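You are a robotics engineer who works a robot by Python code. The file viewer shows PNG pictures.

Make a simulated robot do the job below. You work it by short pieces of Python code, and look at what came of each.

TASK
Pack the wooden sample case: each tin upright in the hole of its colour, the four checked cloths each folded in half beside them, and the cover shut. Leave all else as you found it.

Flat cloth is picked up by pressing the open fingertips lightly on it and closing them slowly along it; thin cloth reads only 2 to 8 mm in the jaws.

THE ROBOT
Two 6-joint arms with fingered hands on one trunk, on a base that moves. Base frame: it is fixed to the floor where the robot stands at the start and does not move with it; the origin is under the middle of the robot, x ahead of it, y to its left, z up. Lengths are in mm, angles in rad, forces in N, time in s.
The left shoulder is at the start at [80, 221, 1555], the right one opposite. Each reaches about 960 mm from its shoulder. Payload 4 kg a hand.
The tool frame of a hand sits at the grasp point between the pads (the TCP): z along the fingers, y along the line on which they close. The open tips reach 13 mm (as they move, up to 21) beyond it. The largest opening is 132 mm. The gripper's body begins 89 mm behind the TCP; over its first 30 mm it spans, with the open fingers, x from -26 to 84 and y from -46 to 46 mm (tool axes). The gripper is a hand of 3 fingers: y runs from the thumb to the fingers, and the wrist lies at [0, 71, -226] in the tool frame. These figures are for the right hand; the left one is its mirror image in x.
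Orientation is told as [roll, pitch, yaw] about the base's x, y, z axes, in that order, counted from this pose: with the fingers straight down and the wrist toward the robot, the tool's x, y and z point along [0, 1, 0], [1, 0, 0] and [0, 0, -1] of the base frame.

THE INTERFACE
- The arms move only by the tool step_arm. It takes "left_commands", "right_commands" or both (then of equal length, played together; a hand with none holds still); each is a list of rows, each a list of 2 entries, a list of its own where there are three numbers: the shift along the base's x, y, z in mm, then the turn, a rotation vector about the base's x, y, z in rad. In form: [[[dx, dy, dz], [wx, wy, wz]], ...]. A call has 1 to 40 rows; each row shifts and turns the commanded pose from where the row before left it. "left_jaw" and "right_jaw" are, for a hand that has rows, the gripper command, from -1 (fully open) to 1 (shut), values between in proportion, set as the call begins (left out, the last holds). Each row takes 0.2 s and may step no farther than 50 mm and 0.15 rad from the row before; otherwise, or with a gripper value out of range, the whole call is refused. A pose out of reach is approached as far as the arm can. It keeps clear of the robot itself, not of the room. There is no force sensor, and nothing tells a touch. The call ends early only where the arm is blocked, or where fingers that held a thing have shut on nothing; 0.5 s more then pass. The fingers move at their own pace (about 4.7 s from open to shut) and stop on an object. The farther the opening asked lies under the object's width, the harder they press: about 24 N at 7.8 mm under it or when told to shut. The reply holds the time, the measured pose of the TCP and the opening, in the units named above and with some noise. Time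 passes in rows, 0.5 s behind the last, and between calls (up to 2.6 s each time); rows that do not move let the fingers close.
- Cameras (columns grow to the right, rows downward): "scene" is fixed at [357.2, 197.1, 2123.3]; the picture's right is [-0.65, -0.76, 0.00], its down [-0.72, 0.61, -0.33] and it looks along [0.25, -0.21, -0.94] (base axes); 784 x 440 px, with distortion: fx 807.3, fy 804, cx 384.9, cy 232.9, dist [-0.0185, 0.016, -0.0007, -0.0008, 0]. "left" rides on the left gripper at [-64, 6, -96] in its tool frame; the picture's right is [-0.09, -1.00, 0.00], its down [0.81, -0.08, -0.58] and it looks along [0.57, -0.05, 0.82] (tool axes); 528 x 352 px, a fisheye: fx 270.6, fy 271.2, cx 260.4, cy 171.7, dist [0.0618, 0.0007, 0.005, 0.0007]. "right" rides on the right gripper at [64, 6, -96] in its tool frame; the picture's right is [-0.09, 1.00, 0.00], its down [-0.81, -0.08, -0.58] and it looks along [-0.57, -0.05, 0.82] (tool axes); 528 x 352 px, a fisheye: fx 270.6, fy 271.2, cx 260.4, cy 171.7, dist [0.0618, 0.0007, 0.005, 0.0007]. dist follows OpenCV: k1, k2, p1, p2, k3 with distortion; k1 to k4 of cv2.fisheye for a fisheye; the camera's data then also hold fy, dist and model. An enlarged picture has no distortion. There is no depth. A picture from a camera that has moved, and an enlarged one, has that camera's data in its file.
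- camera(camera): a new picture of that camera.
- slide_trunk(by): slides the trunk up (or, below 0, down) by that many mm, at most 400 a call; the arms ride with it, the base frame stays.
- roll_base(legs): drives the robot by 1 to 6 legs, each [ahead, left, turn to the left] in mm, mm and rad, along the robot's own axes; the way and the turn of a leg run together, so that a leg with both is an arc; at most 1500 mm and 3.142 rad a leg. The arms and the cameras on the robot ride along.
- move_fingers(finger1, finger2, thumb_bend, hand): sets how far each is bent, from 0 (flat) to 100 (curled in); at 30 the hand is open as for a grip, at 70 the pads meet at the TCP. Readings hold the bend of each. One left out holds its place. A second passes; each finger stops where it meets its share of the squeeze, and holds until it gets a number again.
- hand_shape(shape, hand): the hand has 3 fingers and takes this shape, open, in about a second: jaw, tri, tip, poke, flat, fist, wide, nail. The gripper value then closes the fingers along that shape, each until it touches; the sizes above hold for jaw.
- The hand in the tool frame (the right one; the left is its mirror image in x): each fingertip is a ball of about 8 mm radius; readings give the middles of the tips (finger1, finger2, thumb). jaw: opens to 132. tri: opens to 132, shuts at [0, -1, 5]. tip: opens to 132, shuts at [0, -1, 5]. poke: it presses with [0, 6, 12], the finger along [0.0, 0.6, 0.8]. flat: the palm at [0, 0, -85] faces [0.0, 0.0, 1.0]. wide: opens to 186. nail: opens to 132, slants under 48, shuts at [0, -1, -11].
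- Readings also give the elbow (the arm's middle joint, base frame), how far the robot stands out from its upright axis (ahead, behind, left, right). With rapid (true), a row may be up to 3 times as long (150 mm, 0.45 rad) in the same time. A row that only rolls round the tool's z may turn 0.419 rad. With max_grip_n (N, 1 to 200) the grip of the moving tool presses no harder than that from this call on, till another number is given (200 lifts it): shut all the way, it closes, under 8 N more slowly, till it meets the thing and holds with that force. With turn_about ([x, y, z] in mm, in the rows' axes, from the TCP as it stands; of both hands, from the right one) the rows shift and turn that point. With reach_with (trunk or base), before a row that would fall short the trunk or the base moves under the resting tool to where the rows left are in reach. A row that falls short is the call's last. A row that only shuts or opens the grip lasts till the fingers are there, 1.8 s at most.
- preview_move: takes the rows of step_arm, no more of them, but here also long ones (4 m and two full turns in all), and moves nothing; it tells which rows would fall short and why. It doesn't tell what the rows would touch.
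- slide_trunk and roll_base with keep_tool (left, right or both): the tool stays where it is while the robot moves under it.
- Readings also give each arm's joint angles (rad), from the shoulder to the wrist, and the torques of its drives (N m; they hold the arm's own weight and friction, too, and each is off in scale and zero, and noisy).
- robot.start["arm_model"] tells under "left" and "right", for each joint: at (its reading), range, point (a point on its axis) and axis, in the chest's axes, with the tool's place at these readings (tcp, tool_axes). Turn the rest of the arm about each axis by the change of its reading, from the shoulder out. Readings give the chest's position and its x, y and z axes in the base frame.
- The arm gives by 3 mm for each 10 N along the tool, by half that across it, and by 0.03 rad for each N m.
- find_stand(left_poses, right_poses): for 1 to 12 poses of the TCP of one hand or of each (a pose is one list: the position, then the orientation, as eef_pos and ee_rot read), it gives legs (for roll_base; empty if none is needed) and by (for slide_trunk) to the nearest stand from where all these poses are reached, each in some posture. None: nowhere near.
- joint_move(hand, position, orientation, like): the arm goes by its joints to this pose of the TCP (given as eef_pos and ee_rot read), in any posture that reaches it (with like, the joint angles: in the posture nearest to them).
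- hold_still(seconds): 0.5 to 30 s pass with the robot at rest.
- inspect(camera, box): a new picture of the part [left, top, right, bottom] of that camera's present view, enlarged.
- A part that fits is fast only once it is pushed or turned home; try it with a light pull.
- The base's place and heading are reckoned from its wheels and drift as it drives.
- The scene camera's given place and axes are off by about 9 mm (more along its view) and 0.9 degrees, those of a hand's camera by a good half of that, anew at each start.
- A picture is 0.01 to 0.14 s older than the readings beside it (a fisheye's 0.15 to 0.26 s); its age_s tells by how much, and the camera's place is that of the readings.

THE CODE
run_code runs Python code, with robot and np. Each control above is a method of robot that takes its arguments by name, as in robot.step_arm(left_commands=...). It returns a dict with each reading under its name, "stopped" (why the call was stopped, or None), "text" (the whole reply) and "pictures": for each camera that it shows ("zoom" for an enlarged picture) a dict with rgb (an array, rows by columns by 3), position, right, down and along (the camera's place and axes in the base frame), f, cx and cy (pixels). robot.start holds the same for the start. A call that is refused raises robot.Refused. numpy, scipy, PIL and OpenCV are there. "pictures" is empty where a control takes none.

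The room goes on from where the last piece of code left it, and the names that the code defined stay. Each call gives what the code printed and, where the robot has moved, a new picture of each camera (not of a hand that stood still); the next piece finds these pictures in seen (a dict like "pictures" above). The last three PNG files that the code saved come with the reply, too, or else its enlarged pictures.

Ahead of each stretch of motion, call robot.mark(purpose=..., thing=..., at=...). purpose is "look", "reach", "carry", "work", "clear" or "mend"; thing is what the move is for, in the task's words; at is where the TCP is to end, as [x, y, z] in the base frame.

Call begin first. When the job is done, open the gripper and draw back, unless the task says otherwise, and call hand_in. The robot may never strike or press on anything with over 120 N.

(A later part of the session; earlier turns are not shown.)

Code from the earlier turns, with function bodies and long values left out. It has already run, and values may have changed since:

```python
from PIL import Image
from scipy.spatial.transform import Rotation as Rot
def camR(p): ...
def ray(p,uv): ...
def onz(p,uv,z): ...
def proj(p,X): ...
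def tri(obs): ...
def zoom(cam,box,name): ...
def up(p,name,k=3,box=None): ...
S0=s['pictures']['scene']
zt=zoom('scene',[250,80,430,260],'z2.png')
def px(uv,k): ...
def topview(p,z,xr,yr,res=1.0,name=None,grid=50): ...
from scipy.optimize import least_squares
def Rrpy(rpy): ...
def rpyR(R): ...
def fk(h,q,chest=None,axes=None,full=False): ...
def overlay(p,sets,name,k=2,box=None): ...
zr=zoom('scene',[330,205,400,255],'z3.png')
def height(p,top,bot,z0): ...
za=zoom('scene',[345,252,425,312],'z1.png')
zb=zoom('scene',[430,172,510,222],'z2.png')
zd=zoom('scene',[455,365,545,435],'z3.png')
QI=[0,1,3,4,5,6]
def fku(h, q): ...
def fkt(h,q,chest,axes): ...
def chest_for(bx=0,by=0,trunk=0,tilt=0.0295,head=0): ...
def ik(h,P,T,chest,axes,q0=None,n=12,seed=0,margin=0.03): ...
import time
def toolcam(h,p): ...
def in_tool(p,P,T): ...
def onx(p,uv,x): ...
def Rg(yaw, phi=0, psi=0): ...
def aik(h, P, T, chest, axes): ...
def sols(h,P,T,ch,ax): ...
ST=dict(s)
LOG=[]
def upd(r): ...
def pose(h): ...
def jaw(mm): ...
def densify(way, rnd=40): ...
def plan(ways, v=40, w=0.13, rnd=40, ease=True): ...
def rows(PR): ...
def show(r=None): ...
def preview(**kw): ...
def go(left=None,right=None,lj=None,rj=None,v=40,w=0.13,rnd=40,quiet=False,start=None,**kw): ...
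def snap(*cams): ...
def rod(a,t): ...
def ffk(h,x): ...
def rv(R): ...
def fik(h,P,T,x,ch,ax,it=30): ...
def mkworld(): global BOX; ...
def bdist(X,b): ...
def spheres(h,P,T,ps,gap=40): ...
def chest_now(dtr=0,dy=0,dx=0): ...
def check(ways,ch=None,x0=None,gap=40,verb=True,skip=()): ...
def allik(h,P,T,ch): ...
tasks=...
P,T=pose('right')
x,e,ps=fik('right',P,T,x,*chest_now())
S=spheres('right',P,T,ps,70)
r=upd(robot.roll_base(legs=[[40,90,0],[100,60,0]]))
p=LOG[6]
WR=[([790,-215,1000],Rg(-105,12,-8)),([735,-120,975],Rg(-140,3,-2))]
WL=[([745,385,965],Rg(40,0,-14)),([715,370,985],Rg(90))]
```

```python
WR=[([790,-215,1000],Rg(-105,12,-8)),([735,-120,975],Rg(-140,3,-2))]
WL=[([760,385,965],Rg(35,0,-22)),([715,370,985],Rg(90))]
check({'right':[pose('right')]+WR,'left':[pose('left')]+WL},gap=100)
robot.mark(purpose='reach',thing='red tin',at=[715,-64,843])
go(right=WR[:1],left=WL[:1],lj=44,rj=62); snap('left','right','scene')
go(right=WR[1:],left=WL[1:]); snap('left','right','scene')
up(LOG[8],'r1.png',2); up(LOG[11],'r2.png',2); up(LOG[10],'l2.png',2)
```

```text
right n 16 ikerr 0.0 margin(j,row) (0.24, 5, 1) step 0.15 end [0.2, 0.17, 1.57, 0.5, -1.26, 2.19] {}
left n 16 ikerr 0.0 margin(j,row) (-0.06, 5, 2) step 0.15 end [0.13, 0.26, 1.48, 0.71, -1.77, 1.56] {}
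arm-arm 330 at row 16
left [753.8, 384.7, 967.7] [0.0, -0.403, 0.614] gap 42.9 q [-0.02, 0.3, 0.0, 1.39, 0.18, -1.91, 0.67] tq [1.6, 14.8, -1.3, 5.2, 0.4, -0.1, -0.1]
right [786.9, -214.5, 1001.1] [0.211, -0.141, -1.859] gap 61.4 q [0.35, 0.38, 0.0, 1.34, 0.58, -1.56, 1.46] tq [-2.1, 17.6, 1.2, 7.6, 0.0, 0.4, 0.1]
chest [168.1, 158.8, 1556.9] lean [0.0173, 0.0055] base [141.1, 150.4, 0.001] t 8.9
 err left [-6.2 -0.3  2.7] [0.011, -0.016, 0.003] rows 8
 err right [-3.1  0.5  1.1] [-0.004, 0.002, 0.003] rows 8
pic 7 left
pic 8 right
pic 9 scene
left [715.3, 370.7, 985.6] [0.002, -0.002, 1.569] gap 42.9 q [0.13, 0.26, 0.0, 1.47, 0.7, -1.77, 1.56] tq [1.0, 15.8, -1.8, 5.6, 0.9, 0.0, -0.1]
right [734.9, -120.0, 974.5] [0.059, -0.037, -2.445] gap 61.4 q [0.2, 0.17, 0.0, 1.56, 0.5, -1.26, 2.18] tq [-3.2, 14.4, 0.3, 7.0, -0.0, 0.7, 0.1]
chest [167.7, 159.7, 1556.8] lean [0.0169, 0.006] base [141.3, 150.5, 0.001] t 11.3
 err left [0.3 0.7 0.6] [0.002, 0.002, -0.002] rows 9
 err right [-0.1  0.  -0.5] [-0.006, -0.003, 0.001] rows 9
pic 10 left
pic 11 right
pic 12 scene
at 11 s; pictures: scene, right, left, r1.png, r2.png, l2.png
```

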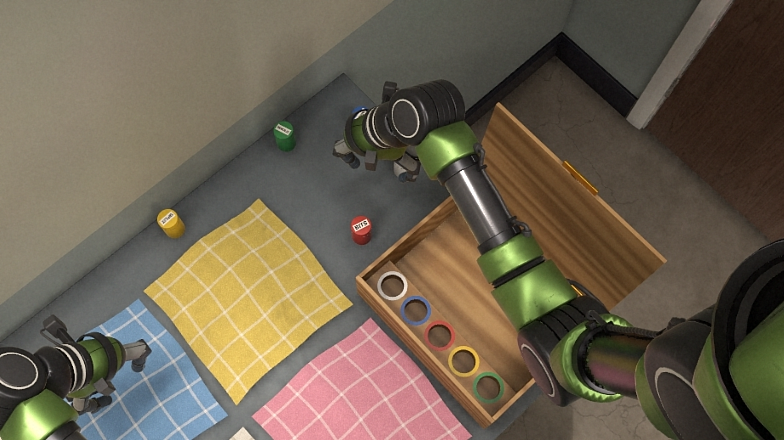

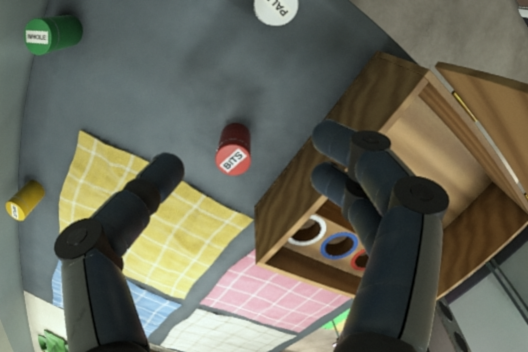

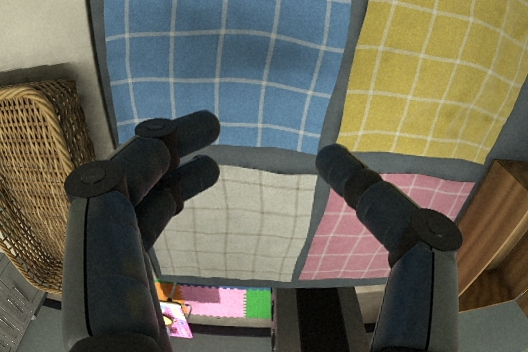

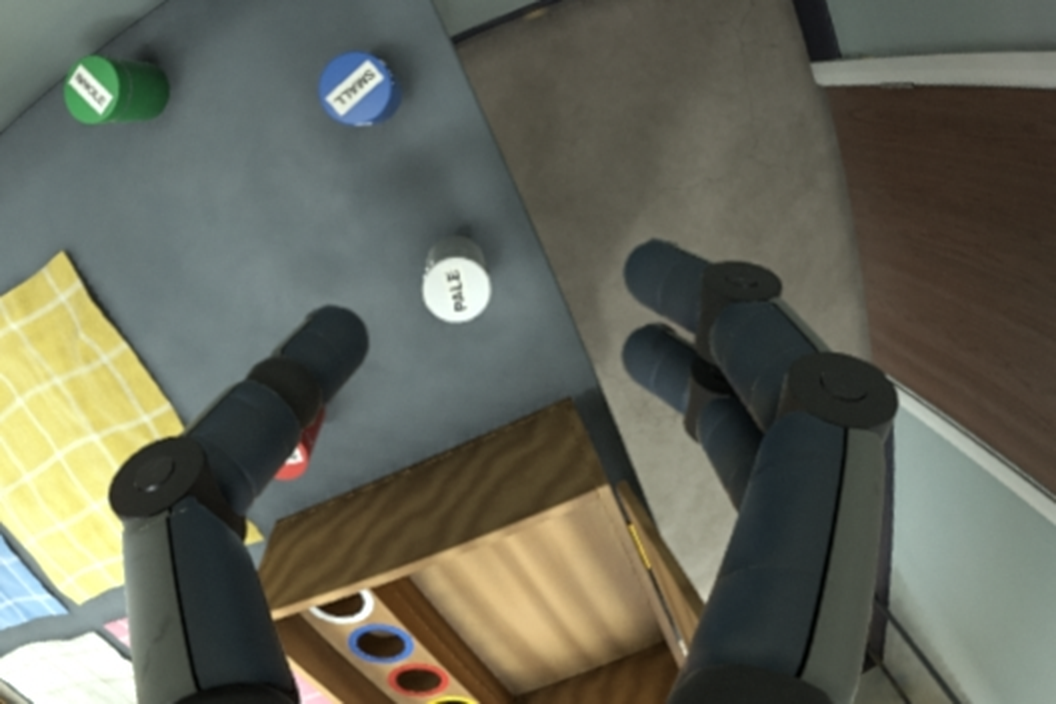

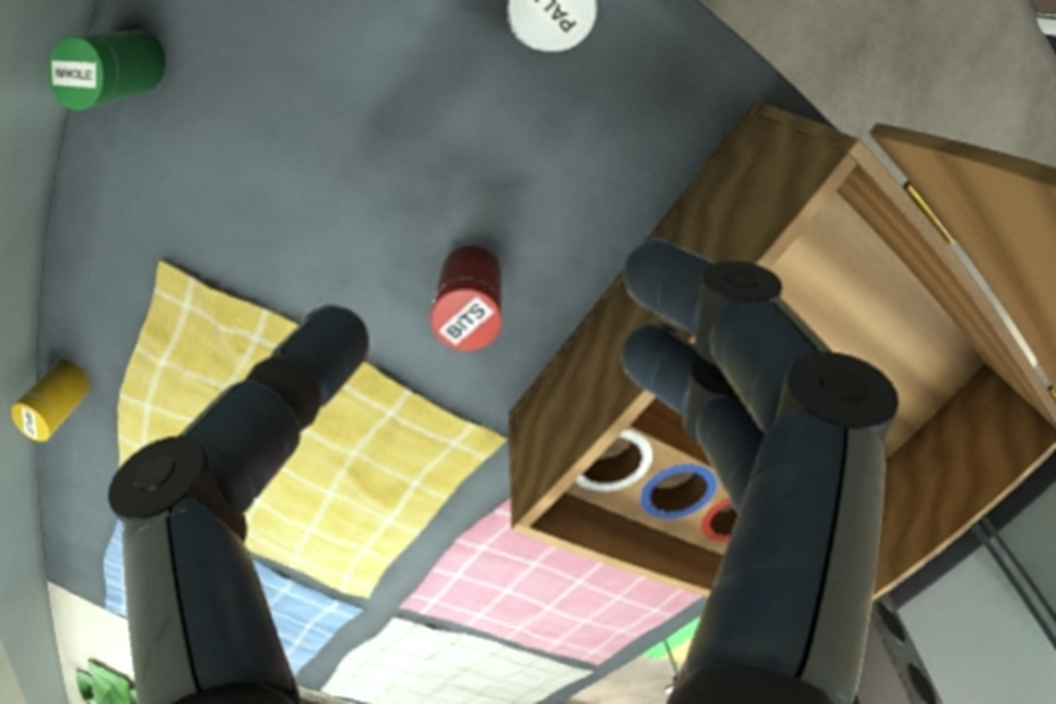

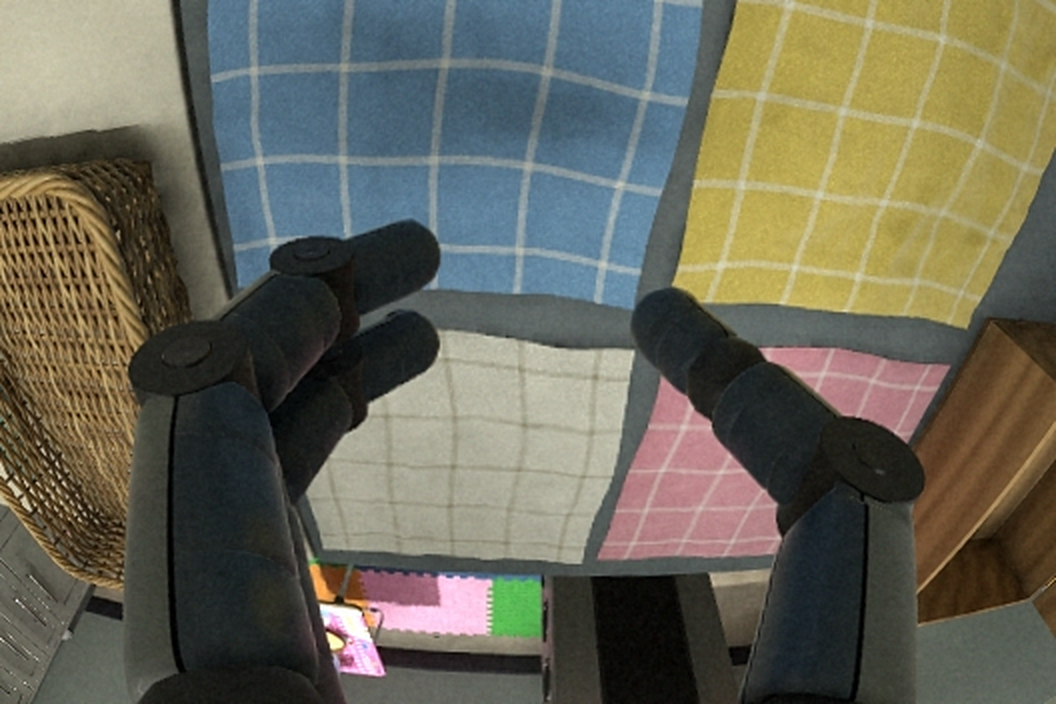

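```python
def zs(cam,box,name=None):
    z=robot.inspect(camera=cam,box=list(box))['pictures']['zoom']; z['cam']=cam; z['base']=list(ST['robot x, y, heading'])
    if cam!='scene': z['P'],z['T']=pose(cam); z['ft']=np.array(ST[cam+'_fingertips'])
    LOG.append(z); print('zoom',len(LOG)-1,cam,box,z['rgb'].shape,z['f'])
    if name: Image.fromarray(z['rgb']).save(name)
    return z
def tile(ids,name,cols=2):
    ims=[LOG[i]['rgb'] for i in ids]; H=max(i.shape[0] for i in ims);W=max(i.shape[1] for i in ims)
    out=np.zeros((H*((len(ims)+cols-1)//cols),W*cols,3),np.uint8)
    for k,i in enumerate(ims): out[k//cols*H:k//cols*H+i.shape[0],k%cols*W:k%cols*W+i.shape[1]]=i
    Image.fromarray(out).save(name); return W,H
a=len(LOG)
zs('right',[120,125,210,215]);zs('right',[295,110,395,210]);zs('right',[190,105,290,205]);zs('right',[245,190,375,290]);zs('right',[0,0,110,110]);zs('right',[365,35,475,135])
print(tile(range(a,a+6),'z1.png',3))
a=len(LOG)
zs('left',[290,125,380,215]);zs('left',[140,100,250,210]);zs('left',[445,130,528,213])
print(tile(range(a,a+3),'z2.png',3))
up(LOG[7],'l1.png',2)
```

```text
zoom 13 right [120, 125, 210, 215] (528, 528, 3) 1400.2
zoom 14 right [295, 110, 395, 210] (528, 528, 3) 1278.4
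zoom 15 right [190, 105, 290, 205] (528, 528, 3) 1385.1
zoom 16 right [245, 190, 375, 290] (528, 528, 3) 994.1
zoom 17 right [0, 0, 110, 110] (528, 528, 3) 587.8
zoom 18 right [365, 35, 475, 135] (528, 528, 3) 821.9
(528, 528)
zoom 19 left [290, 125, 380, 215] (528, 528, 3) 1461.8
zoom 20 left [140, 100, 250, 210] (528, 528, 3) 1195.6
zoom 21 left [445, 130, 528, 213] (528, 528, 3) 904.4
(528, 528)
at 11 s; pictures: z1.png, z2.png, l1.png
```

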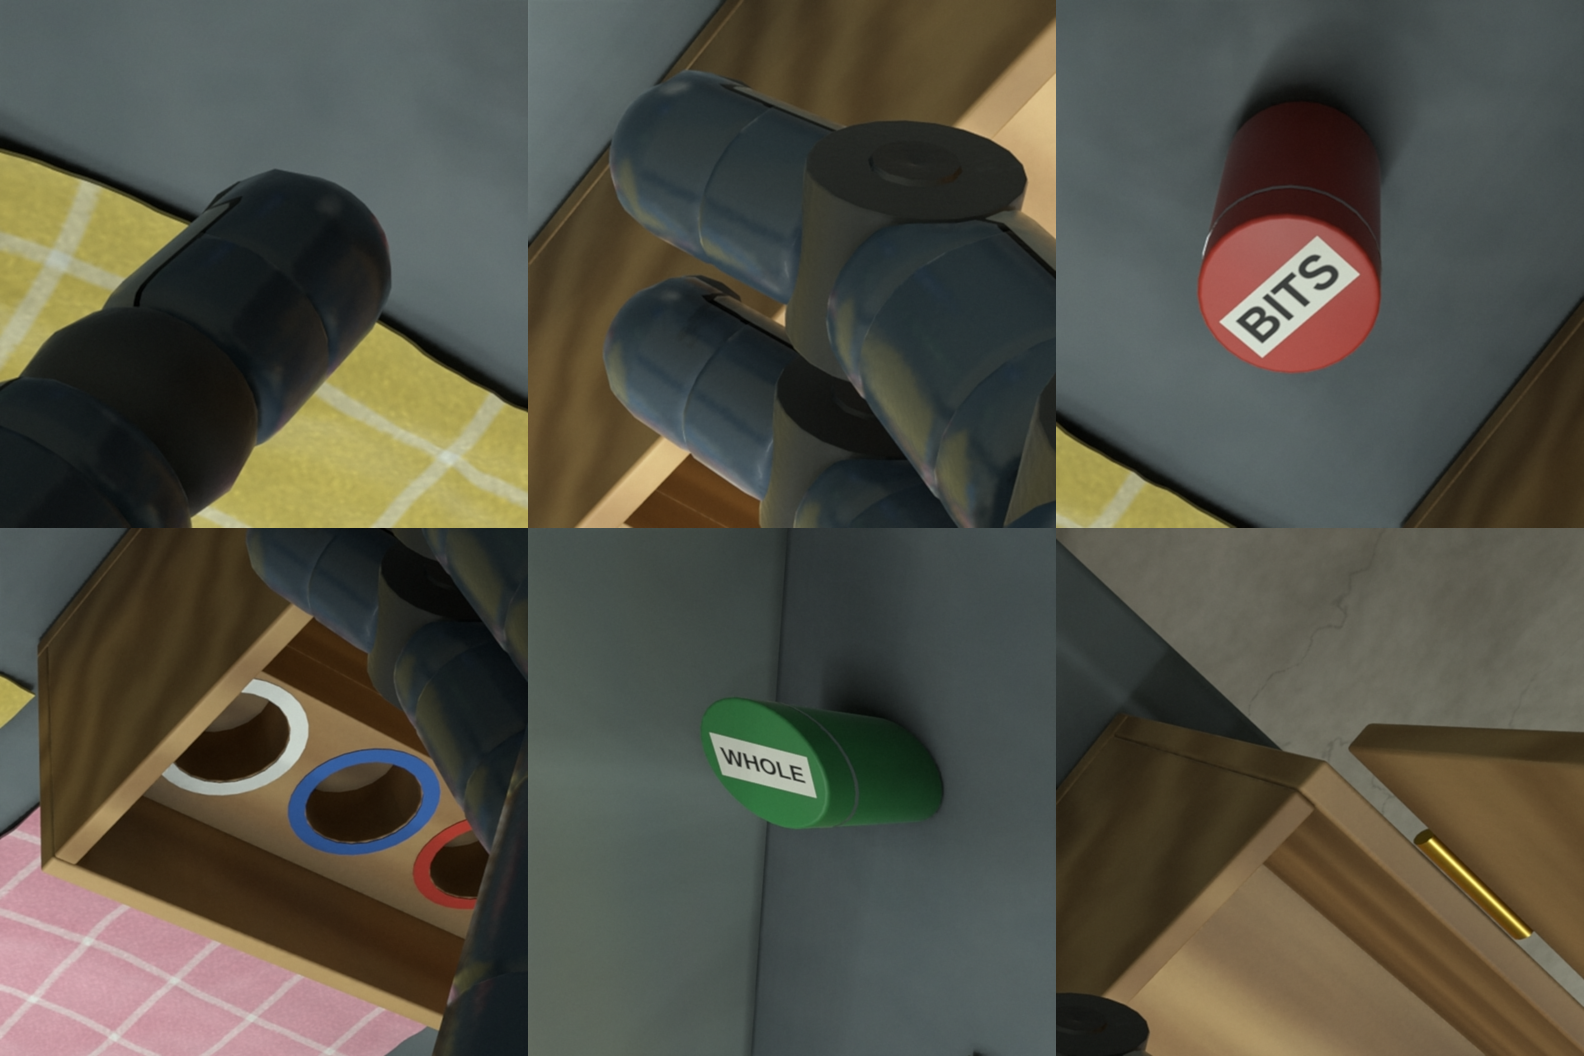

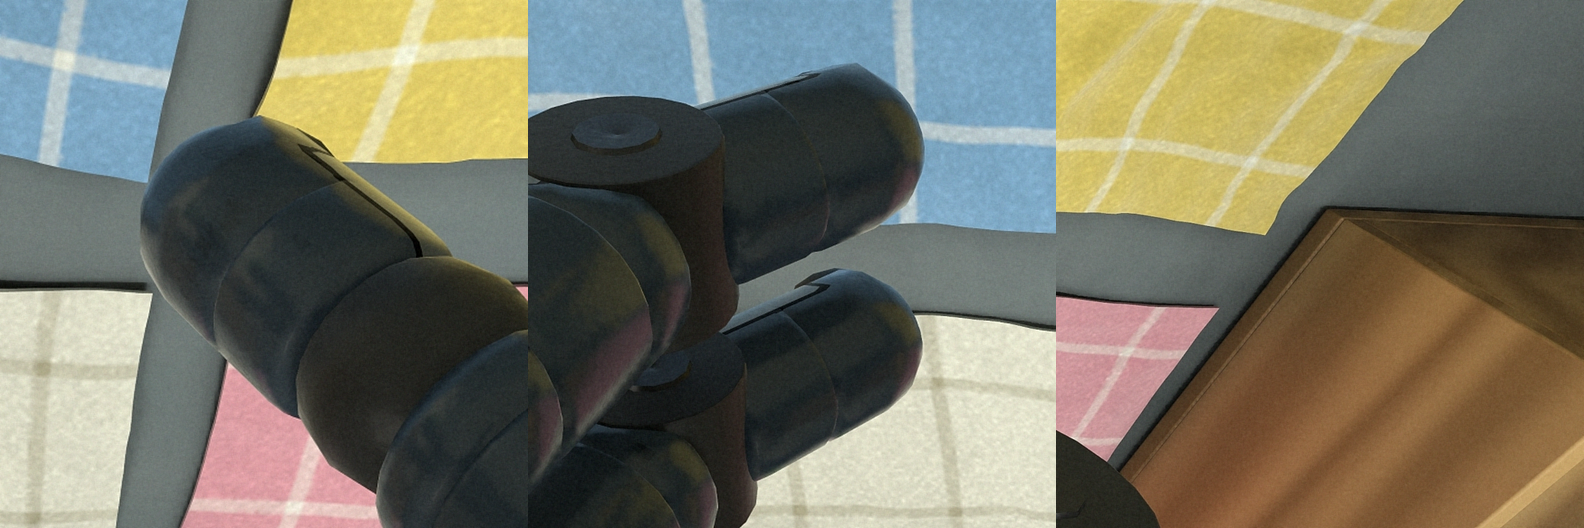

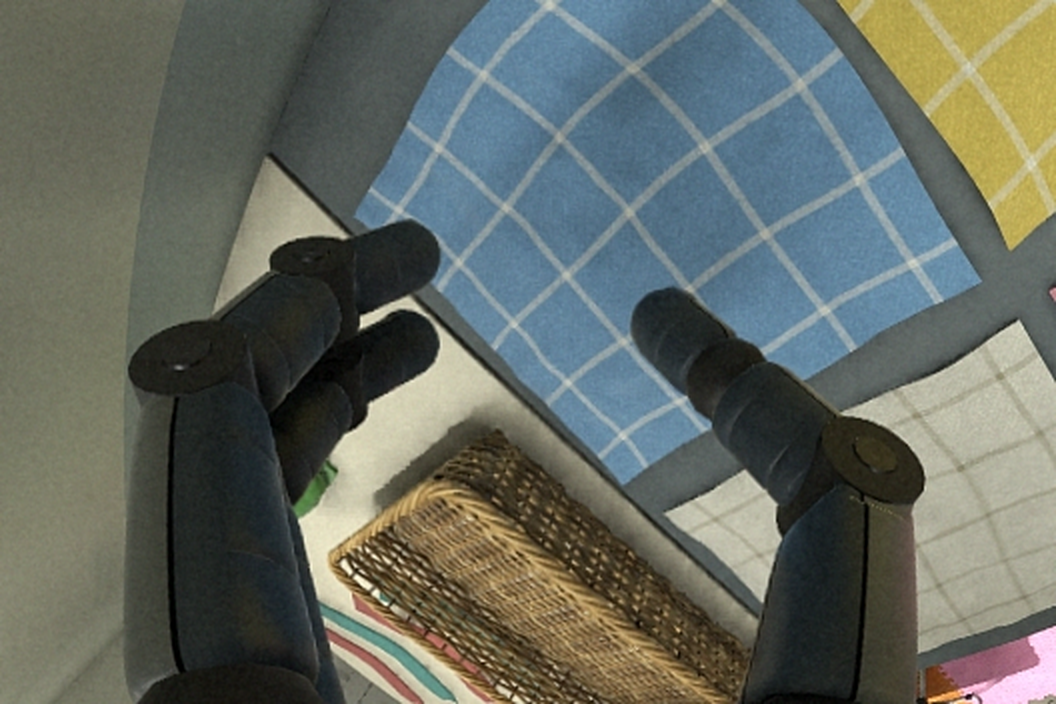

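```python
for z in (za,zb,zd,zr,zt): z['cam']='scene'; z['base']=[0,0,0]
OBS=[]; TOOLOBS=[]; LAB={}
def ob(name,p,uv,k=1,sig=None):
    if isinstance(p,int): p=LOG[p]
    uv=px(uv,k) if k!=1 else np.array(uv,float)
    sg=sig or (2.0 if p.get('model') is None else 0.8)
    OBS.append((name,p,ray(p,uv),sg/p['f'] if p.get('model') else max(sg/p['f'],0.0012 if p['cam']!='scene' else 0.0004)))
def tob(i,j,uv): p=LOG[i]; TOOLOBS.append((p,p['ft'][j],ray(p,uv)))
tob(13,2,(296,268));tob(14,0,(168,157));tob(14,1,(153,355));tob(19,2,(240,220));tob(20,0,(313,146));tob(20,1,(320,343))
D={
'tr':[(15,(234,294),1),(11,(467,319),2),(zr,(358,178),1)],
'tg':[(17,(235,236),1),(11,(76,74),2),(8,(91,90),2),(zt,(253,122),1)],
'tb':[(8,(355,89),2),(6,(120,41),1),(zt,(444,86),1)],
'tw':[(8,(456,289),2),(6,(87,148),1),(zt,(549,189),1)],
'ty':[(11,(31,424),2),(0,(335,437),2)],
'cyFR':[(8,(64,250),2),(11,(161,261),2),(zt,(193,291),1)],
'cyNR':[(8,(263,540),2),(11,(506,438),2),(10,(966,329),2),(21,(210,235),1),(za,(157,386),1)],
'cyNL':[(8,(77,604),2),(11,(366,598),2),(7,(1010,251),2),(1,(748,367),3),(9,(236,402),1)],
'cpFR':[(10,(951,366),2),(21,(163,307),1),(0,(741,637),2)],
'cpFL':[(11,(401,606),2),(1,(848,352),3),(9,(253,415),1)],
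'cpNL':[(10,(597,560),2),(11,(597,665),2),(1,(1432,408),3)],
'cwFR':[(10,(634,350),2),(11,(395,618),2),(7,(1018,321),2),(1,(852,410),3),(0,(476,866),2)],
'cwNR':[(10,(583,563),2),(11,(594,672),2),(1,(1427,440),3)],
'cwFL':[(7,(663,513),2),(1,(800,845),3)],
'cbNR':[(7,(981,283),2),(11,(362,609),2),(1,(757,427),3),(0,(455,831),2)],
'cbNL':[(7,(624,487),2),(1,(727,853),3),(5,(354,215),1)],
'cbFL':[(7,(355,216),2),(5,(146,208),1),(0,(23,792),2)],
'kFLt':[(16,(42,340),1),(11,(511,530),2),(za,(176,189),1)],
'kFLb':[(16,(39,119),1),(21,(270,209),1),(za,(188,301),1),(8,(277,520),2)],
'kFRt':[(18,(270,233),1),(zb,(353,95),1)],
'kFRi':[(18,(257,279),1),(zb,(349,143),1)],
'kFRb':[(18,(66,185),1),(8,(572,398),2)],
'hb':[(16,(364,273),1),(8,(380,644),2),(0,(831,621),2)],
'hr':[(8,(418,679),2),(0,(879,671),2)],
'hw':[(16,(232,209),1),(za,(446,248),1)],
'hgA':[(18,(366,309),1),(zb,(481,203),1)],
'hgB':[(18,(471,406),1),(zb,(635,356),1)],
}
for n,l in D.items():
    for p,uv,k in l: ob(n,p,uv,k)
CAL={c:np.zeros(6) for c in('scene','left','right')}; ODO=np.zeros(3)
def corr(p,d,cal=None,odo=None):
    c=(cal or CAL)[p['cam']]; o=np.array(p['position'],float); odo=ODO if odo is None else odo
    R=rod(c[3:]/(np.linalg.norm(c[3:])+1e-12),np.linalg.norm(c[3:]))
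    if p['cam']=='scene': return o+c[:3],d@R.T
    T=p['T']; o=o+T@c[:3]; d=d@(T@R@T.T).T
    if p['base'][0]<50: Rz=rod([0,0,1],odo[2]); o=Rz@o+[odo[0],odo[1],0]; d=d@Rz.T
    return o,d
def fix(p):
    q=dict(p); o,M=corr(p,np.array([p['right'],p['down'],p['along']])); q['position']=o; q['right'],q['down'],q['along']=M; return q
PT={}
def ba(verb=True):
    global ODO
    names=sorted({o[0] for o in OBS}); ix={n:i for i,n in enumerate(names)}
    X0=[]
    for n in names:
        A=np.zeros((3,3));b=np.zeros(3)
        for m,p,d,sg in OBS:
            if m==n: o,dd=corr(p,d);M=np.eye(3)-np.outer(dd,dd);A+=M;b+=M@o
        X0.append(PT[n] if n in PT else np.linalg.solve(A,b))
    pics=[]; 
    for o in OBS:
        if o[1]['cam']!='scene' and not any(np.allclose(o[1]['P'],k,atol=1.5) for k in pics): pics.append(o[1]['P'])
    pid=[(-1 if o[1]['cam']=='scene' else int(np.argmin([np.linalg.norm(o[1]['P']-k) for k in pics]))) for o in OBS]
    nP=len(pics); nX=len(names)
    def res(v):
        cal=dict(scene=v[:6],left=v[6:12],right=v[12:18]); odo=v[18:21]; X=v[21:21+3*nX].reshape(-1,3); E=v[21+3*nX:].reshape(-1,6)
        r=[]
        for (n,p,d,sg),k in zip(OBS,pid):
            o,dd=corr(p,d,cal,odo)
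            if k>=0: o=o+E[k,:3]; dd=dd+np.cross(E[k,3:],dd)
            u=X[ix[n]]-o; r.append(np.cross(u/np.linalg.norm(u),dd)/sg)
        for p,ft,d in TOOLOBS:
            o,dd=corr(p,d,cal,np.zeros(3)); u=p['P']+p['T']@ft-o; r.append(np.cross(u/np.linalg.norm(u),dd)/0.008)
        pr=np.r_[[6,6,9,.012,.012,.012],[3,3,3,.007,.007,.007]*2,[4,4,.005]]
        zt=[X[ix[n],2] for n in names if n[0]=='t']; zh=[X[ix[n],2] for n in names if n[0]=='h' and len(n)==2]; zc=[X[ix[n],2] for n in names if n[0]=='c']
        return np.r_[np.concatenate(r),v[:21]/pr,(E/np.array([.6,.6,.6,.002,.002,.002])).ravel(),(zt-np.mean(zt))/.3,(zh-np.mean(zh))/.3,(zc-np.mean(zc))/1.5]
    v0=np.r_[CAL['scene'],CAL['left'],CAL['right'],ODO,np.ravel(X0),np.zeros(6*nP)]
    sc=np.r_[[1,1,1,.003,.003,.003]*3,[1,1,.003],np.ones(3*nX),[1,1,1,.003,.003,.003]*nP]
    r=least_squares(res,v0,x_scale=sc,loss='soft_l1',f_scale=2,max_nfev=25); v=r.x
    CAL.update(scene=v[:6],left=v[6:12],right=v[12:18]); ODO=v[18:21]
    cov=np.sqrt(np.diag(np.linalg.inv(r.jac.T@r.jac)))
    for n in names: PT[n]=v[21+3*ix[n]:24+3*ix[n]]
    e=np.linalg.norm(r.fun[:3*(len(OBS)+len(TOOLOBS))].reshape(-1,3),axis=1)
    if verb:
        for c in CAL: print(c,CAL[c][:3].round(1),np.degrees(CAL[c][3:]).round(2))
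        print('odo',ODO.round(3),'rms',np.sqrt((e**2).mean()).round(2),'tool',e[len(OBS):].round(1))
        print('bad',[(OBS[i][0],OBS[i][1]['cam'],round(e[i],1)) for i in range(len(OBS)) if e[i]>3])
        for n in names: print(n,PT[n].round(1),cov[21+3*ix[n]:24+3*ix[n]].round(1),end=' | ')
t0=time.time(); ba(); print(time.time()-t0)
```

```text
scene [-2.3 -3.6 -5.1] [0.15 0.34 0.27]
left [ 0.4  4.1 -4.1] [ 0.12 -0.42 -0.36]
right [ 9.4  7.6 -8. ] [ 0.3  -0.12 -0.53]
odo [ 5.08  4.17 -0.  ] rms 1.51 tool [2.1 0.5 1.  0.9 1.1 1.4]
bad [('cwFR', 'scene', np.float64(8.9)), ('cbFL', 'left', np.float64(6.9))]
cbFL [869.5 545.6 805.5] [2.4 2.5 2.5] | cbNL [616.3 540.7 805.3] [2.2 2.7 2.4] | cbNR [619.4 295.6 805.8] [1.6 1.3 2.2] | cpFL [593.7 267.2 805.6] [1.7 1.6 2.4] | cpFR [596.4  20.3 804.7] [1.5 1.6 2.3] | cpNL [346.3 265.7 804.7] [3.1 1.7 2.4] | cwFL [580.6 533.7 804.7] [2.5 2.9 2.5] | cwFR [588.7 288.7 805.3] [1.7 1.2 2.1] | cwNR [340.8 279.3 805.4] [3.2 1.7 2.3] | cyFR [883.7  34.2 806.7] [1.3 1.5 2.3] | cyNL [624.7 275.  805.5] [1.6 1.3 2.2] | cyNR [631.8  27.7 806.2] [1.2 1.1 2. ] | hb [548.3 -35.5 863.9] [1.5 1.2 1.8] | hgA [ 620.5 -232.7  902.5] [1.3 1.2 1.9] | hgB [ 580.2 -234.1  903.2] [1.4 1.2 1.9] | hr [494.  -37.7 863.8] [1.8 1.6 1.8] | hw [602.4 -33.4 864. ] [1.2 1.  1.8] | kFLb [642.6   9.4 804.6] [1.2 1.  2. ] | kFLt [642.3   9.3 901.2] [1.1 1.  1.7] | kFRb [ 650.2 -230.3  802.7] [3.5 1.5 6.9] | kFRi [ 645.1 -222.6  901.4] [1.2 1.1 1.9] | kFRt [ 651.5 -229.3  902.2] [1.2 1.1 2. ] | tb [ 873.7 -190.9  858.4] [1.1 1.  1.8] | tg [937.7 -68.9 858.5] [1.2 1.1 1.8] | tr [716.4 -61.6 858.4] [0.9 0.9 1.8] | tw [ 766.3 -196.1  858.4] [1.1 0.9 1.8] | ty [931.5 178.  858.5] [1.6 1.8 1.8] | 8.997446060180664
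at 11 s; pictures: none, as the robot has not moved
```

```python
OBS[:]=[o for o in OBS if not (o[0]=='cwFR' and o[1]['cam']=='scene') and not(o[0]=='cbFL' and o[1] is LOG[5])]
import inspect as _i
PRI=np.r_[[7,7,10,.012,.012,.012],[5,5,5,.007,.007,.007]*2,[5,5,.005]]
def ba(verb=True,only=None):
    global ODO
    names=sorted({o[0] for o in OBS}); ix={n:i for i,n in enumerate(names)}
    X0=[]
    for n in names:
        A=np.zeros((3,3));b=np.zeros(3)
        for m,p,d,sg in OBS:
            if m==n: o,dd=corr(p,d);M=np.eye(3)-np.outer(dd,dd);A+=M;b+=M@o
        X0.append(PT[n] if n in PT else np.linalg.solve(A,b))
    pics=[]
    for o in OBS:
        if o[1]['cam']!='scene' and not any(np.allclose(o[1]['P'],k,atol=1.5) for k in pics): pics.append(o[1]['P'])
    nP=len(pics); nX=len(names)
    pid=np.array([(nP if o[1]['cam']=='scene' else int(np.argmin([np.linalg.norm(o[1]['P']-k) for k in pics]))) for o in OBS]+[nP]*len(TOOLOBS))
    al=[(o[1],o[2],o[3]) for o in OBS]+[(p,d,.008) for p,ft,d in TOOLOBS]
    O=np.array([a[0]['position'] for a in al],float);Dd=np.array([a[1] for a in al]);SG=np.array([a[2] for a in al])
    TT=np.array([a[0]['T'] if a[0]['cam']!='scene' else np.eye(3) for a in al]); ci=np.array([['scene','left','right'].index(a[0]['cam']) for a in al])
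    pre=np.array([a[0]['cam']!='scene' and a[0]['base'][0]<50 for a in al]); xi=np.array([ix[o[0]] for o in OBS])
    XT=np.array([p['P']+p['T']@ft for p,ft,d in TOOLOBS])
    it=[ix[n] for n in names if n[0]=='t' and len(n)==2]; ih=[ix[n] for n in names if n[0]=='h' and len(n)==2]; ic=[ix[n] for n in names if n[0]=='c']
    def res(v):
        cal=v[:18].reshape(3,6)[ci]; odo=v[18:21]; X=v[21:21+3*nX].reshape(-1,3); E=v[21+3*nX:].reshape(-1,6); Ee=np.vstack([E,np.zeros(6)])[pid]
        o=O+np.einsum('nij,nj->ni',TT,cal[:,:3])+Ee[:,:3]; d=Rot.from_rotvec(np.einsum('nij,nj->ni',TT,cal[:,3:])+Ee[:,3:]).apply(Dd)
        Rz=rod([0,0,1],odo[2]); o[pre]=o[pre]@Rz.T+[odo[0],odo[1],0]; d[pre]=d[pre]@Rz.T
        u=np.vstack([X[xi],XT])-o; r=np.cross(u/np.linalg.norm(u,axis=1)[:,None],d)/SG[:,None]
        return np.r_[r.ravel(),v[:21]/PRI,(E/np.array([.6,.6,.6,.002,.002,.002])).ravel(),(X[it,2]-X[it,2].mean())/.3,(X[ih,2]-X[ih,2].mean())/.3,(X[ic,2]-X[ic,2].mean())/1.5]
    v0=np.r_[CAL['scene'],CAL['left'],CAL['right'],ODO,np.ravel(X0),np.zeros(6*nP)]
    sc=np.r_[[1,1,1,.003,.003,.003]*3,[1,1,.003],np.ones(3*nX),[1,1,1,.003,.003,.003]*nP]
    r=least_squares(res,v0,x_scale=sc,loss='soft_l1',f_scale=2,max_nfev=60); v=r.x
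    CAL.update(scene=v[:6],left=v[6:12],right=v[12:18]); ODO=v[18:21]
    cov=np.sqrt(np.diag(np.linalg.inv(r.jac.T@r.jac)))
    for n in names: PT[n]=v[21+3*ix[n]:24+3*ix[n]]
    e=np.linalg.norm(r.fun[:3*len(al)].reshape(-1,3),axis=1)
    if verb:
        for c in CAL: print(c,CAL[c][:3].round(1),np.degrees(CAL[c][3:]).round(2))
        print('odo',ODO.round(3),'rms',np.sqrt((e**2).mean()).round(2),'tool',e[len(OBS):].round(1))
        print('bad',[(OBS[i][0],OBS[i][1]['cam'],round(float(e[i]),1)) for i in range(len(OBS)) if e[i]>3])
        for n in names:
            if only is None or n[0] in only: print(n,PT[n].round(1),cov[21+3*ix[n]:24+3*ix[n]].round(1),end=' | ')
        print()
ba()
ZR=PT['hb'][2]
f=fix(za); print('hole dia',np.linalg.norm(onz(f,(361,250),ZR)-onz(f,(532,247),ZR)))
A=onz(f,(445,166),ZR); d=ray(f,(447,194)); o=f['position']; t=np.dot(A[:2]-o[:2],d[:2])/np.dot(d[:2],d[:2]); print('hole floor',o+t*d)
f=fix(LOG[15]); print('tin dia',np.linalg.norm(onz(f,(143,290),PT['tr'][2])-onz(f,(325,294),PT['tr'][2])))
f=fix(zb); print('floor',height(f,(306,309),(349,143),PT['kFRi'][2]))
for i,L in ((11,[('th mid',(155,475),10),('f mid',(843,378),22),('f dist',(742,280),21)]),(10,[('th mid',(875,452),-10),('f mid',(187,352),-22),('f dist',(312,253),-21)])):
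    pt=in_tool(fix(LOG[i]),LOG[i]['P'],LOG[i]['T']); print([(n,onx(pt,px(uv,2),x).round(0)) for n,uv,x in L])
print(ST['left_fingertips'],ST['right_fingertips'])
```

```text
scene [-3.8 -2.2  0.5] [0.07 0.44 0.53]
left [-0.2  3.8 -4.7] [-0.05 -0.2  -0.27]
right [ 9.6  7.5 -8.6] [ 0.25 -0.08 -0.74]
odo [ 2.41  3.58 -0.  ] rms 1.16 tool [2.  0.3 0.8 0.7 0.8 1. ]
bad [('cbNL', 'left', 3.5), ('cbNL', 'left', 7.3)]
cbFL [865.1 548.7 804. ] [2.1 2.6 2.5] | cbNL [615.2 544.5 803.6] [2.2 2.7 2.5] | cbNR [617.  296.3 804.6] [1.5 1.4 2.2] | cpFL [591.1 267.7 804.3] [1.6 1.6 2.4] | cpFR [594.6  20.1 803.6] [1.5 1.6 2.3] | cpNL [342.2 266.1 803.6] [3.  1.8 2.3] | cwFL [577.9 536.  804.2] [2.3 2.9 2.5] | cwFR [586.8 288.5 804.8] [1.6 1.2 2.1] | cwNR [336.7 279.9 804.3] [3.1 1.8 2.3] | cyFR [883.2  35.4 805.5] [1.2 1.5 2.3] | cyNL [622.3 275.6 804.3] [1.5 1.3 2.2] | cyNR [630.2  27.7 805.1] [1.1 1.1 2. ] | hb [546.6 -35.9 863.2] [1.5 1.3 1.8] | hgA [ 620.  -233.7  902.3] [1.3 1.2 1.9] | hgB [ 579.6 -235.4  903.1] [1.4 1.2 1.9] | hr [492.  -38.4 863.2] [1.8 1.6 1.8] | hw [600.9 -33.6 863.3] [1.2 1.1 1.8] | kFLb [641.1   9.4 803.5] [1.1 1.  2. ] | kFLt [640.9   9.5 900.6] [1.  1.  1.7] | kFRb [ 650.  -231.2  802.7] [3.5 1.5 6.9] | kFRi [ 644.7 -223.5  901.2] [1.2 1.1 2. ] | kFRt [ 651.2 -230.2  902.1] [1.2 1.1 2. ] | tb [ 874.  -190.7  857.5] [1.1 1.  1.8] | tg [938.  -67.9 857.6] [1.2 1.1 1.8] | tr [715.6 -61.4 857.5] [0.9 0.9 1.8] | tw [ 766.1 -196.3  857.5] [1.1 0.9 1.8] | ty [930.5 180.1 857.6] [1.6 1.7 1.8] | 
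hole dia 37.51080024850463
hole floor [615.37 -45.65 840.23]
tin dia 33.80081364687647
floor (array([ 644.68, -223.53,  901.19]), array([ 644.57, -223.6 ,  814.03]))
[('th mid', array([ 10., -61., -50.])), ('f mid', array([ 22.,  56., -47.])), ('f dist', array([ 21.,  51., -14.]))]
[('th mid', array([-10., -55., -46.])), ('f mid', array([-22.,  50., -48.])), ('f dist', array([-21.,  43., -16.]))]
[[-11.9, 30.2, 4.5], [12.8, 29.9, 5.0], [0.1, -31.1, 3.6]] [[13.2, 38.2, 5.0], [-11.4, 38.6, 4.3], [0.2, -39.7, 3.8]]
at 11 s; pictures: none, as the robot has not moved
```

```python
ZT=803.; ZTOP=857.5; ZR=863.2; ZHF=840.2
fS=fix(S0)
HOLE={n:onz(fS,px(uv,2),ZR) for n,uv in dict(w=(785,571),b=(831,621),r=(879,671),y=(927,722),g=(977,775)).items()}
print(HOLE, onz(fix(zd),(319,142),ZR))
NLi=onz(fix(zd),(343,327),901.); FLi=onz(fix(za),(221,186),901.); FRi=PT['kFRi']; print(NLi,FLi,FRi)
ang=np.arctan2(*(FLi-NLi)[[1,0]]); print(np.degrees(ang),np.linalg.norm(FLi-NLi),np.linalg.norm(FLi-FRi))
CASE=dict(c=((NLi+FRi)/2)[:2],ang=ang,hx=np.linalg.norm(FLi-NLi)/2,hy=np.linalg.norm(FLi-FRi)/2,H=901.3-ZT,lean=np.radians(8)); mkworld()
for z in (1120,1135,1150): print('lid',onz(fS,px((996,206),2),z),onz(fS,px((1333,519),2),z))
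def fingers(gf,gt):
    L=[]
    for xs,g,sgn in (((12,-12),gf,1),((0,),gt,-1)):
        hub=np.array([g+np.interp(g,[8,22,30,38,74],[18,16,13,12,-8]),np.interp(g,[8,22,74],[-12,-15,-18])]); mid=np.array([np.interp(g,[8,22,38,74],[45,49,56,56])+(4 if sgn<0 else 0),-47])
        K=[(g,4.5,8),(*hub,10),(*mid,12),(38,-85,12)]
        for a,b in zip(K[:-1],K[1:]):
            for t in np.linspace(0,1,6)[:-1]:
                v=np.array(a)*(1-t)+np.array(b)*t
                for x in xs: L.append((x,sgn*v[0],v[1],v[2]))
    return np.array(L)
def spheres(h,P,T,ps,gap=40):
    sg=1 if h=='right' else -1; S=[]
    for t in np.linspace(.3,1,5): S.append((*(ps[1]+(ps[2]-ps[1])*t),60 if t<1 else 75))
    for t in np.linspace(.25,1,7): S.append((*(ps[2]+(ps[4]-ps[2])*t),52 if t<.4 or t==1 else 42))
    L=np.vstack([[(0,45,-190,42),(0,20,-160,42),(0,15,-120,32),(0,-15,-120,32),(sg*70,10,-108,22),(sg*40,6,-120,14)],fingers(gap/2+8,gap/2+8)])
    return np.vstack([np.array(S),np.c_[P+L[:,:3]@T.T,L[:,3]]])
def margin(n,yaw,high,nb,depth=10,op=2.5):
    L=fingers(22+op,25+op); P=np.array([*HOLE[n][:2],ZHF+54.5-depth+4.5+high]); X=P+L[:,:3]@Rg(yaw).T
    w=min((bdist(X,BOX[k])-L[:,3]).min() for k in('wallN','wallF','wallL')); t=99
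    for m in nb:
        dr=np.linalg.norm(X[:,:2]-HOLE[m][:2],axis=1)-17; dz=X[:,2]-(ZHF+54.5)
        t=min(t,(np.hypot(np.maximum(dr,0),np.maximum(dz,0))-L[:,3]).min())
    return round(float(min(w,t)),1)
for n,nb in [('w',''),('w','b'),('b','w'),('b','r'),('b','wr'),('r',''),('r','b'),('y','r'),('y','rg'),('g',''),('g','y')]:
    o=[]
    for hi in (0,4,8,12):
        m={y:margin(n,y,hi,nb) for y in range(-175,-20,5)}; y=max(m,key=m.get); o.append((hi,y,m[y]))
    print(n,nb,o)
```

```text
{'w': array([602.02, -33.54, 863.2 ]), 'b': array([546.76, -35.26, 863.2 ]), 'r': array([491.56, -38.15, 863.2 ]), 'y': array([436.81, -40.47, 863.2 ]), 'g': array([380.95, -42.91, 863.2 ])} [380.46 -42.93 863.2 ]
[343.76 -11.05 901.  ] [635.11   1.74 901.  ] [ 644.68 -223.51  901.19]
2.5133740833963634 291.62447204378014 225.4575362760726
lid [ 659.69 -268.79 1120.  ] [ 350.12 -284.48 1120.  ]
lid [ 655.11 -261.86 1135.  ] [ 350.17 -277.31 1135.  ]
lid [ 650.53 -254.93 1150.  ] [ 350.22 -270.15 1150.  ]
w  [(0, -135, -5.0), (4, -135, -2.8), (8, -135, -0.6), (12, -135, 1.6)]
w b [(0, -135, -5.0), (4, -135, -2.8), (8, -135, -0.6), (12, -135, 1.6)]
b w [(0, -150, 2.9), (4, -150, 4.3), (8, -150, 5.9), (12, -150, 7.7)]
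b r [(0, -25, 2.7), (4, -25, 4.2), (8, -25, 5.8), (12, -25, 7.6)]
b wr [(0, -140, -2.2), (4, -140, -0.3), (8, -140, 1.3), (12, -140, 3.2)]
r  [(0, -170, 16.8), (4, -170, 16.8), (8, -170, 16.8), (12, -165, 17.6)]
r b [(0, -150, 2.2), (4, -150, 3.7), (8, -150, 5.4), (12, -150, 7.2)]
y r [(0, -150, 2.2), (4, -150, 3.6), (8, -150, 5.2), (12, -150, 7.1)]
y rg [(0, -140, -1.4), (4, -140, 0.3), (8, -140, 2.0), (12, -140, 3.9)]
g  [(0, -40, -3.7), (4, -40, -1.6), (8, -40, 0.6), (12, -40, 2.6)]
g y [(0, -40, -3.7), (4, -40, -1.6), (8, -40, 0.6), (12, -40, 2.6)]
at 11 s; pictures: none, as the robot has not moved
```

```python
CASE['lean']=np.radians(5.5); mkworld(); print(BOX['lid'][0]+BOX['lid'][2]@np.array([153,4,120]))
tw=PT['tw']
for yaw in (-165,-175,-180):
    check({'right':[pose('right'),([tw[0]-4,tw[1]+12,925],Rg(yaw+4)),([tw[0],tw[1],850],Rg(yaw))]},gap=60)
x=check({'right':[pose('right'),([tw[0]-4,tw[1]+12,925],Rg(-172)),([tw[0],tw[1],850],Rg(-176))]},gap=60)
check({'right':[(np.array([tw[0],tw[1],850]),Rg(-176)),([tw[0]-10,tw[1]+25,930],Rg(-172)),([690,-90,975],Rg(-150)),([*HOLE['w'][:2],965],Rg(-135)),([*HOLE['w'][:2],900],Rg(-135))]},x0=x,gap=30)
```

```text
[ 653.51 -257.16 1143.2 ]
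right n 6 ikerr 0.0 margin(j,row) (0.67, 6, 4) step 0.18 end [0.32, 0.35, 0.92, 0.57, -0.73, 2.24] {'lid': (5, 11, 6), 'table': (34, 18, 6)}
right n 8 ikerr 0.0 margin(j,row) (0.44, 6, 6) step 0.16 end [0.3, 0.33, 0.95, 0.42, -0.65, 2.51] {'lid': (12, 11, 8), 'table': (34, 18, 8)}
right n 8 ikerr 0.0 margin(j,row) (0.31, 6, 6) step 0.18 end [0.28, 0.33, 0.96, 0.33, -0.62, 2.66] {'lid': (17, 11, 8), 'table': (34, 18, 8)}
right n 8 ikerr 0.0 margin(j,row) (0.41, 6, 6) step 0.16 end [0.29, 0.33, 0.95, 0.4, -0.64, 2.54] {'lid': (13, 11, 8), 'table': (34, 18, 8)}
right n 10 ikerr 0.1 margin(j,row) (0.39, 6, 2) step 0.19 end [0.07, -0.18, 1.71, 0.58, -1.09, 2.13] {'wallF': (3, 51, 10), 'wallL': (4, 51, 10), 'lid': (13, 11, 0), 'table': (34, 18, 0)}
at 11 s; pictures: none, as the robot has not moved
```

```python
W=[([tw[0]-3,tw[1]+8,915],Rg(-183))]
check({'right':[pose('right')]+W+[([tw[0],tw[1],850],Rg(-185))]},gap=60)
robot.mark(purpose='reach',thing='white tin',at=[float(tw[0]),float(tw[1]),853])
go(right=W,rj=56); snap('right','scene')
p=LOG[-2]; overlay(fix(p),[(np.array([PT[k] for k in ('tw','tr','kFRb','kFLb','cyNR','cyFR','tg','tb')]),(255,0,255))],'o.png',3)
```

```text
right n 9 ikerr 0.0 margin(j,row) (0.14, 6, 7) step 0.17 end [0.27, 0.32, 0.97, 0.22, -0.6, 2.82] {'lid': (22, 11, 9), 'table': (34, 18, 9)}
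left [714.9, 370.9, 985.7] [0.002, -0.003, 1.567] gap 42.9 q [0.13, 0.26, 0.0, 1.47, 0.7, -1.77, 1.56] tq [0.8, 15.2, -1.5, 5.5, 0.9, -0.0, -0.1]
right [763.6, -188.1, 915.5] [-0.007, 0.002, 3.086] gap 56.2 q [0.26, 0.24, 0.0, 1.28, 0.2, -0.83, 2.86] tq [-3.0, 16.4, 0.2, 7.5, -0.3, 1.0, 0.1]
chest [167.9, 159.4, 1556.9] lean [0.0171, 0.0059] base [141.2, 150.4, 0.001] t 13.2
 err right [0.5 0.2 0.5] [0.007, -0.002, -0.003] rows 7
pic 22 right
pic 23 scene
at 13 s; pictures: scene, right, o.png
```

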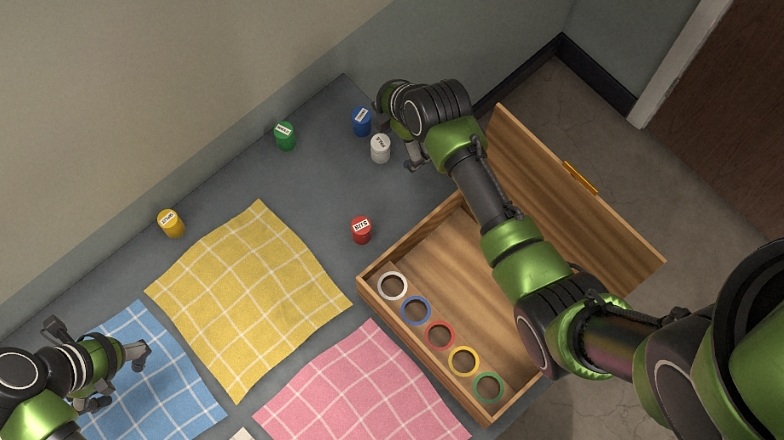

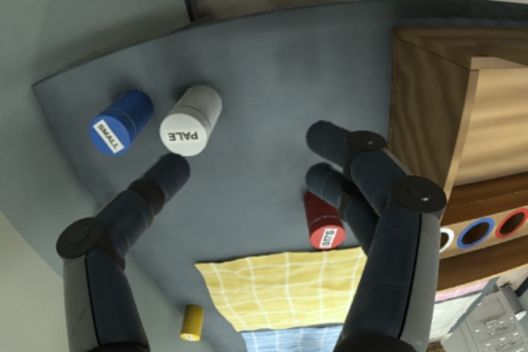

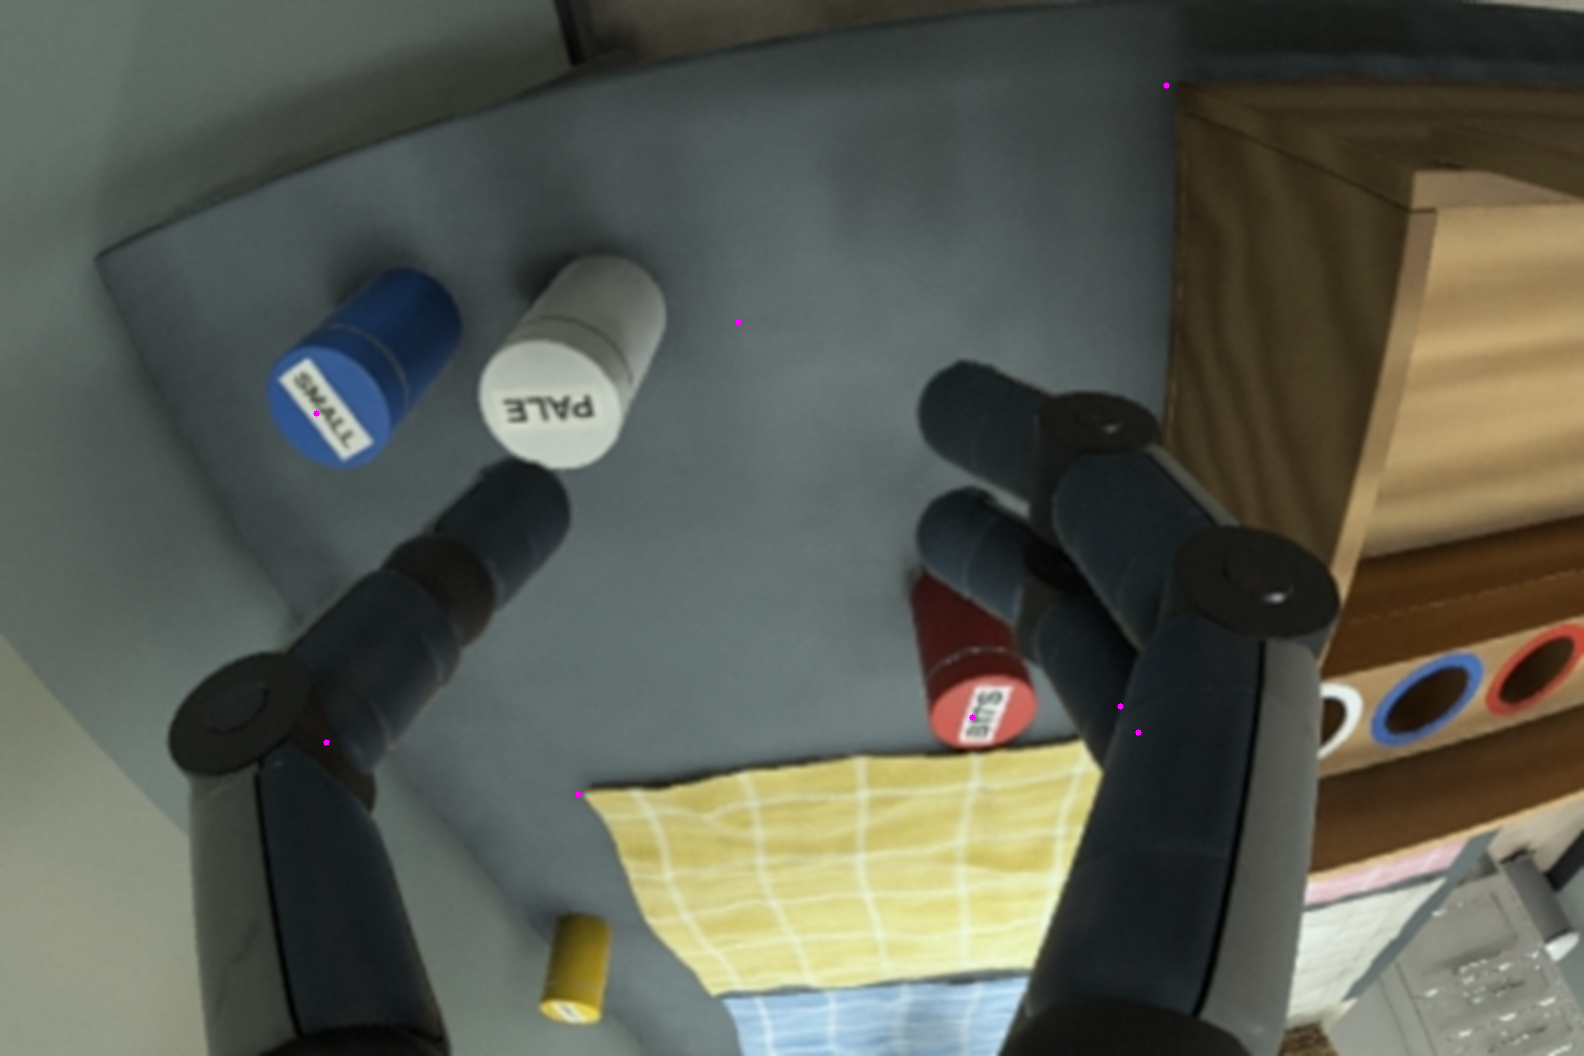

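```python
print('white in pic 11 predicted',proj(fix(LOG[11]),PT['tw'])*2)
d=np.abs(LOG[23]['rgb'].astype(int)-LOG[4]['rgb'].astype(int)).max(2); Image.fromarray(np.clip(d*3,0,255).astype(np.uint8)).save('d.png')
a=len(LOG)
zs('right',[80,75,230,175]);zs('right',[290,170,370,260]);zs('right',[430,195,528,270]);zs('right',[380,10,500,110]);zs('right',[160,245,260,352]);zs('right',[290,105,380,215])
print(tile(range(a,a+6),'z1.png',3))
zs('scene',[340,95,420,175],'z2.png')
```

```text
white in pic 11 predicted [548.1    4.26]
zoom 24 right [80, 75, 230, 175] (528, 528, 3) 778.4
zoom 25 right [290, 170, 370, 260] (528, 528, 3) 1474.8
zoom 26 right [430, 195, 528, 270] (528, 528, 3) 733.7
zoom 27 right [380, 10, 500, 110] (528, 528, 3) 646.7
zoom 28 right [160, 245, 260, 352] (528, 528, 3) 1024.8
zoom 29 right [290, 105, 380, 215] (528, 528, 3) 1215.6
(528, 528)
zoom 30 scene [340, 95, 420, 175] (443, 784, 3) 4454.4
at 13 s; pictures: d.png, z1.png, z2.png
```

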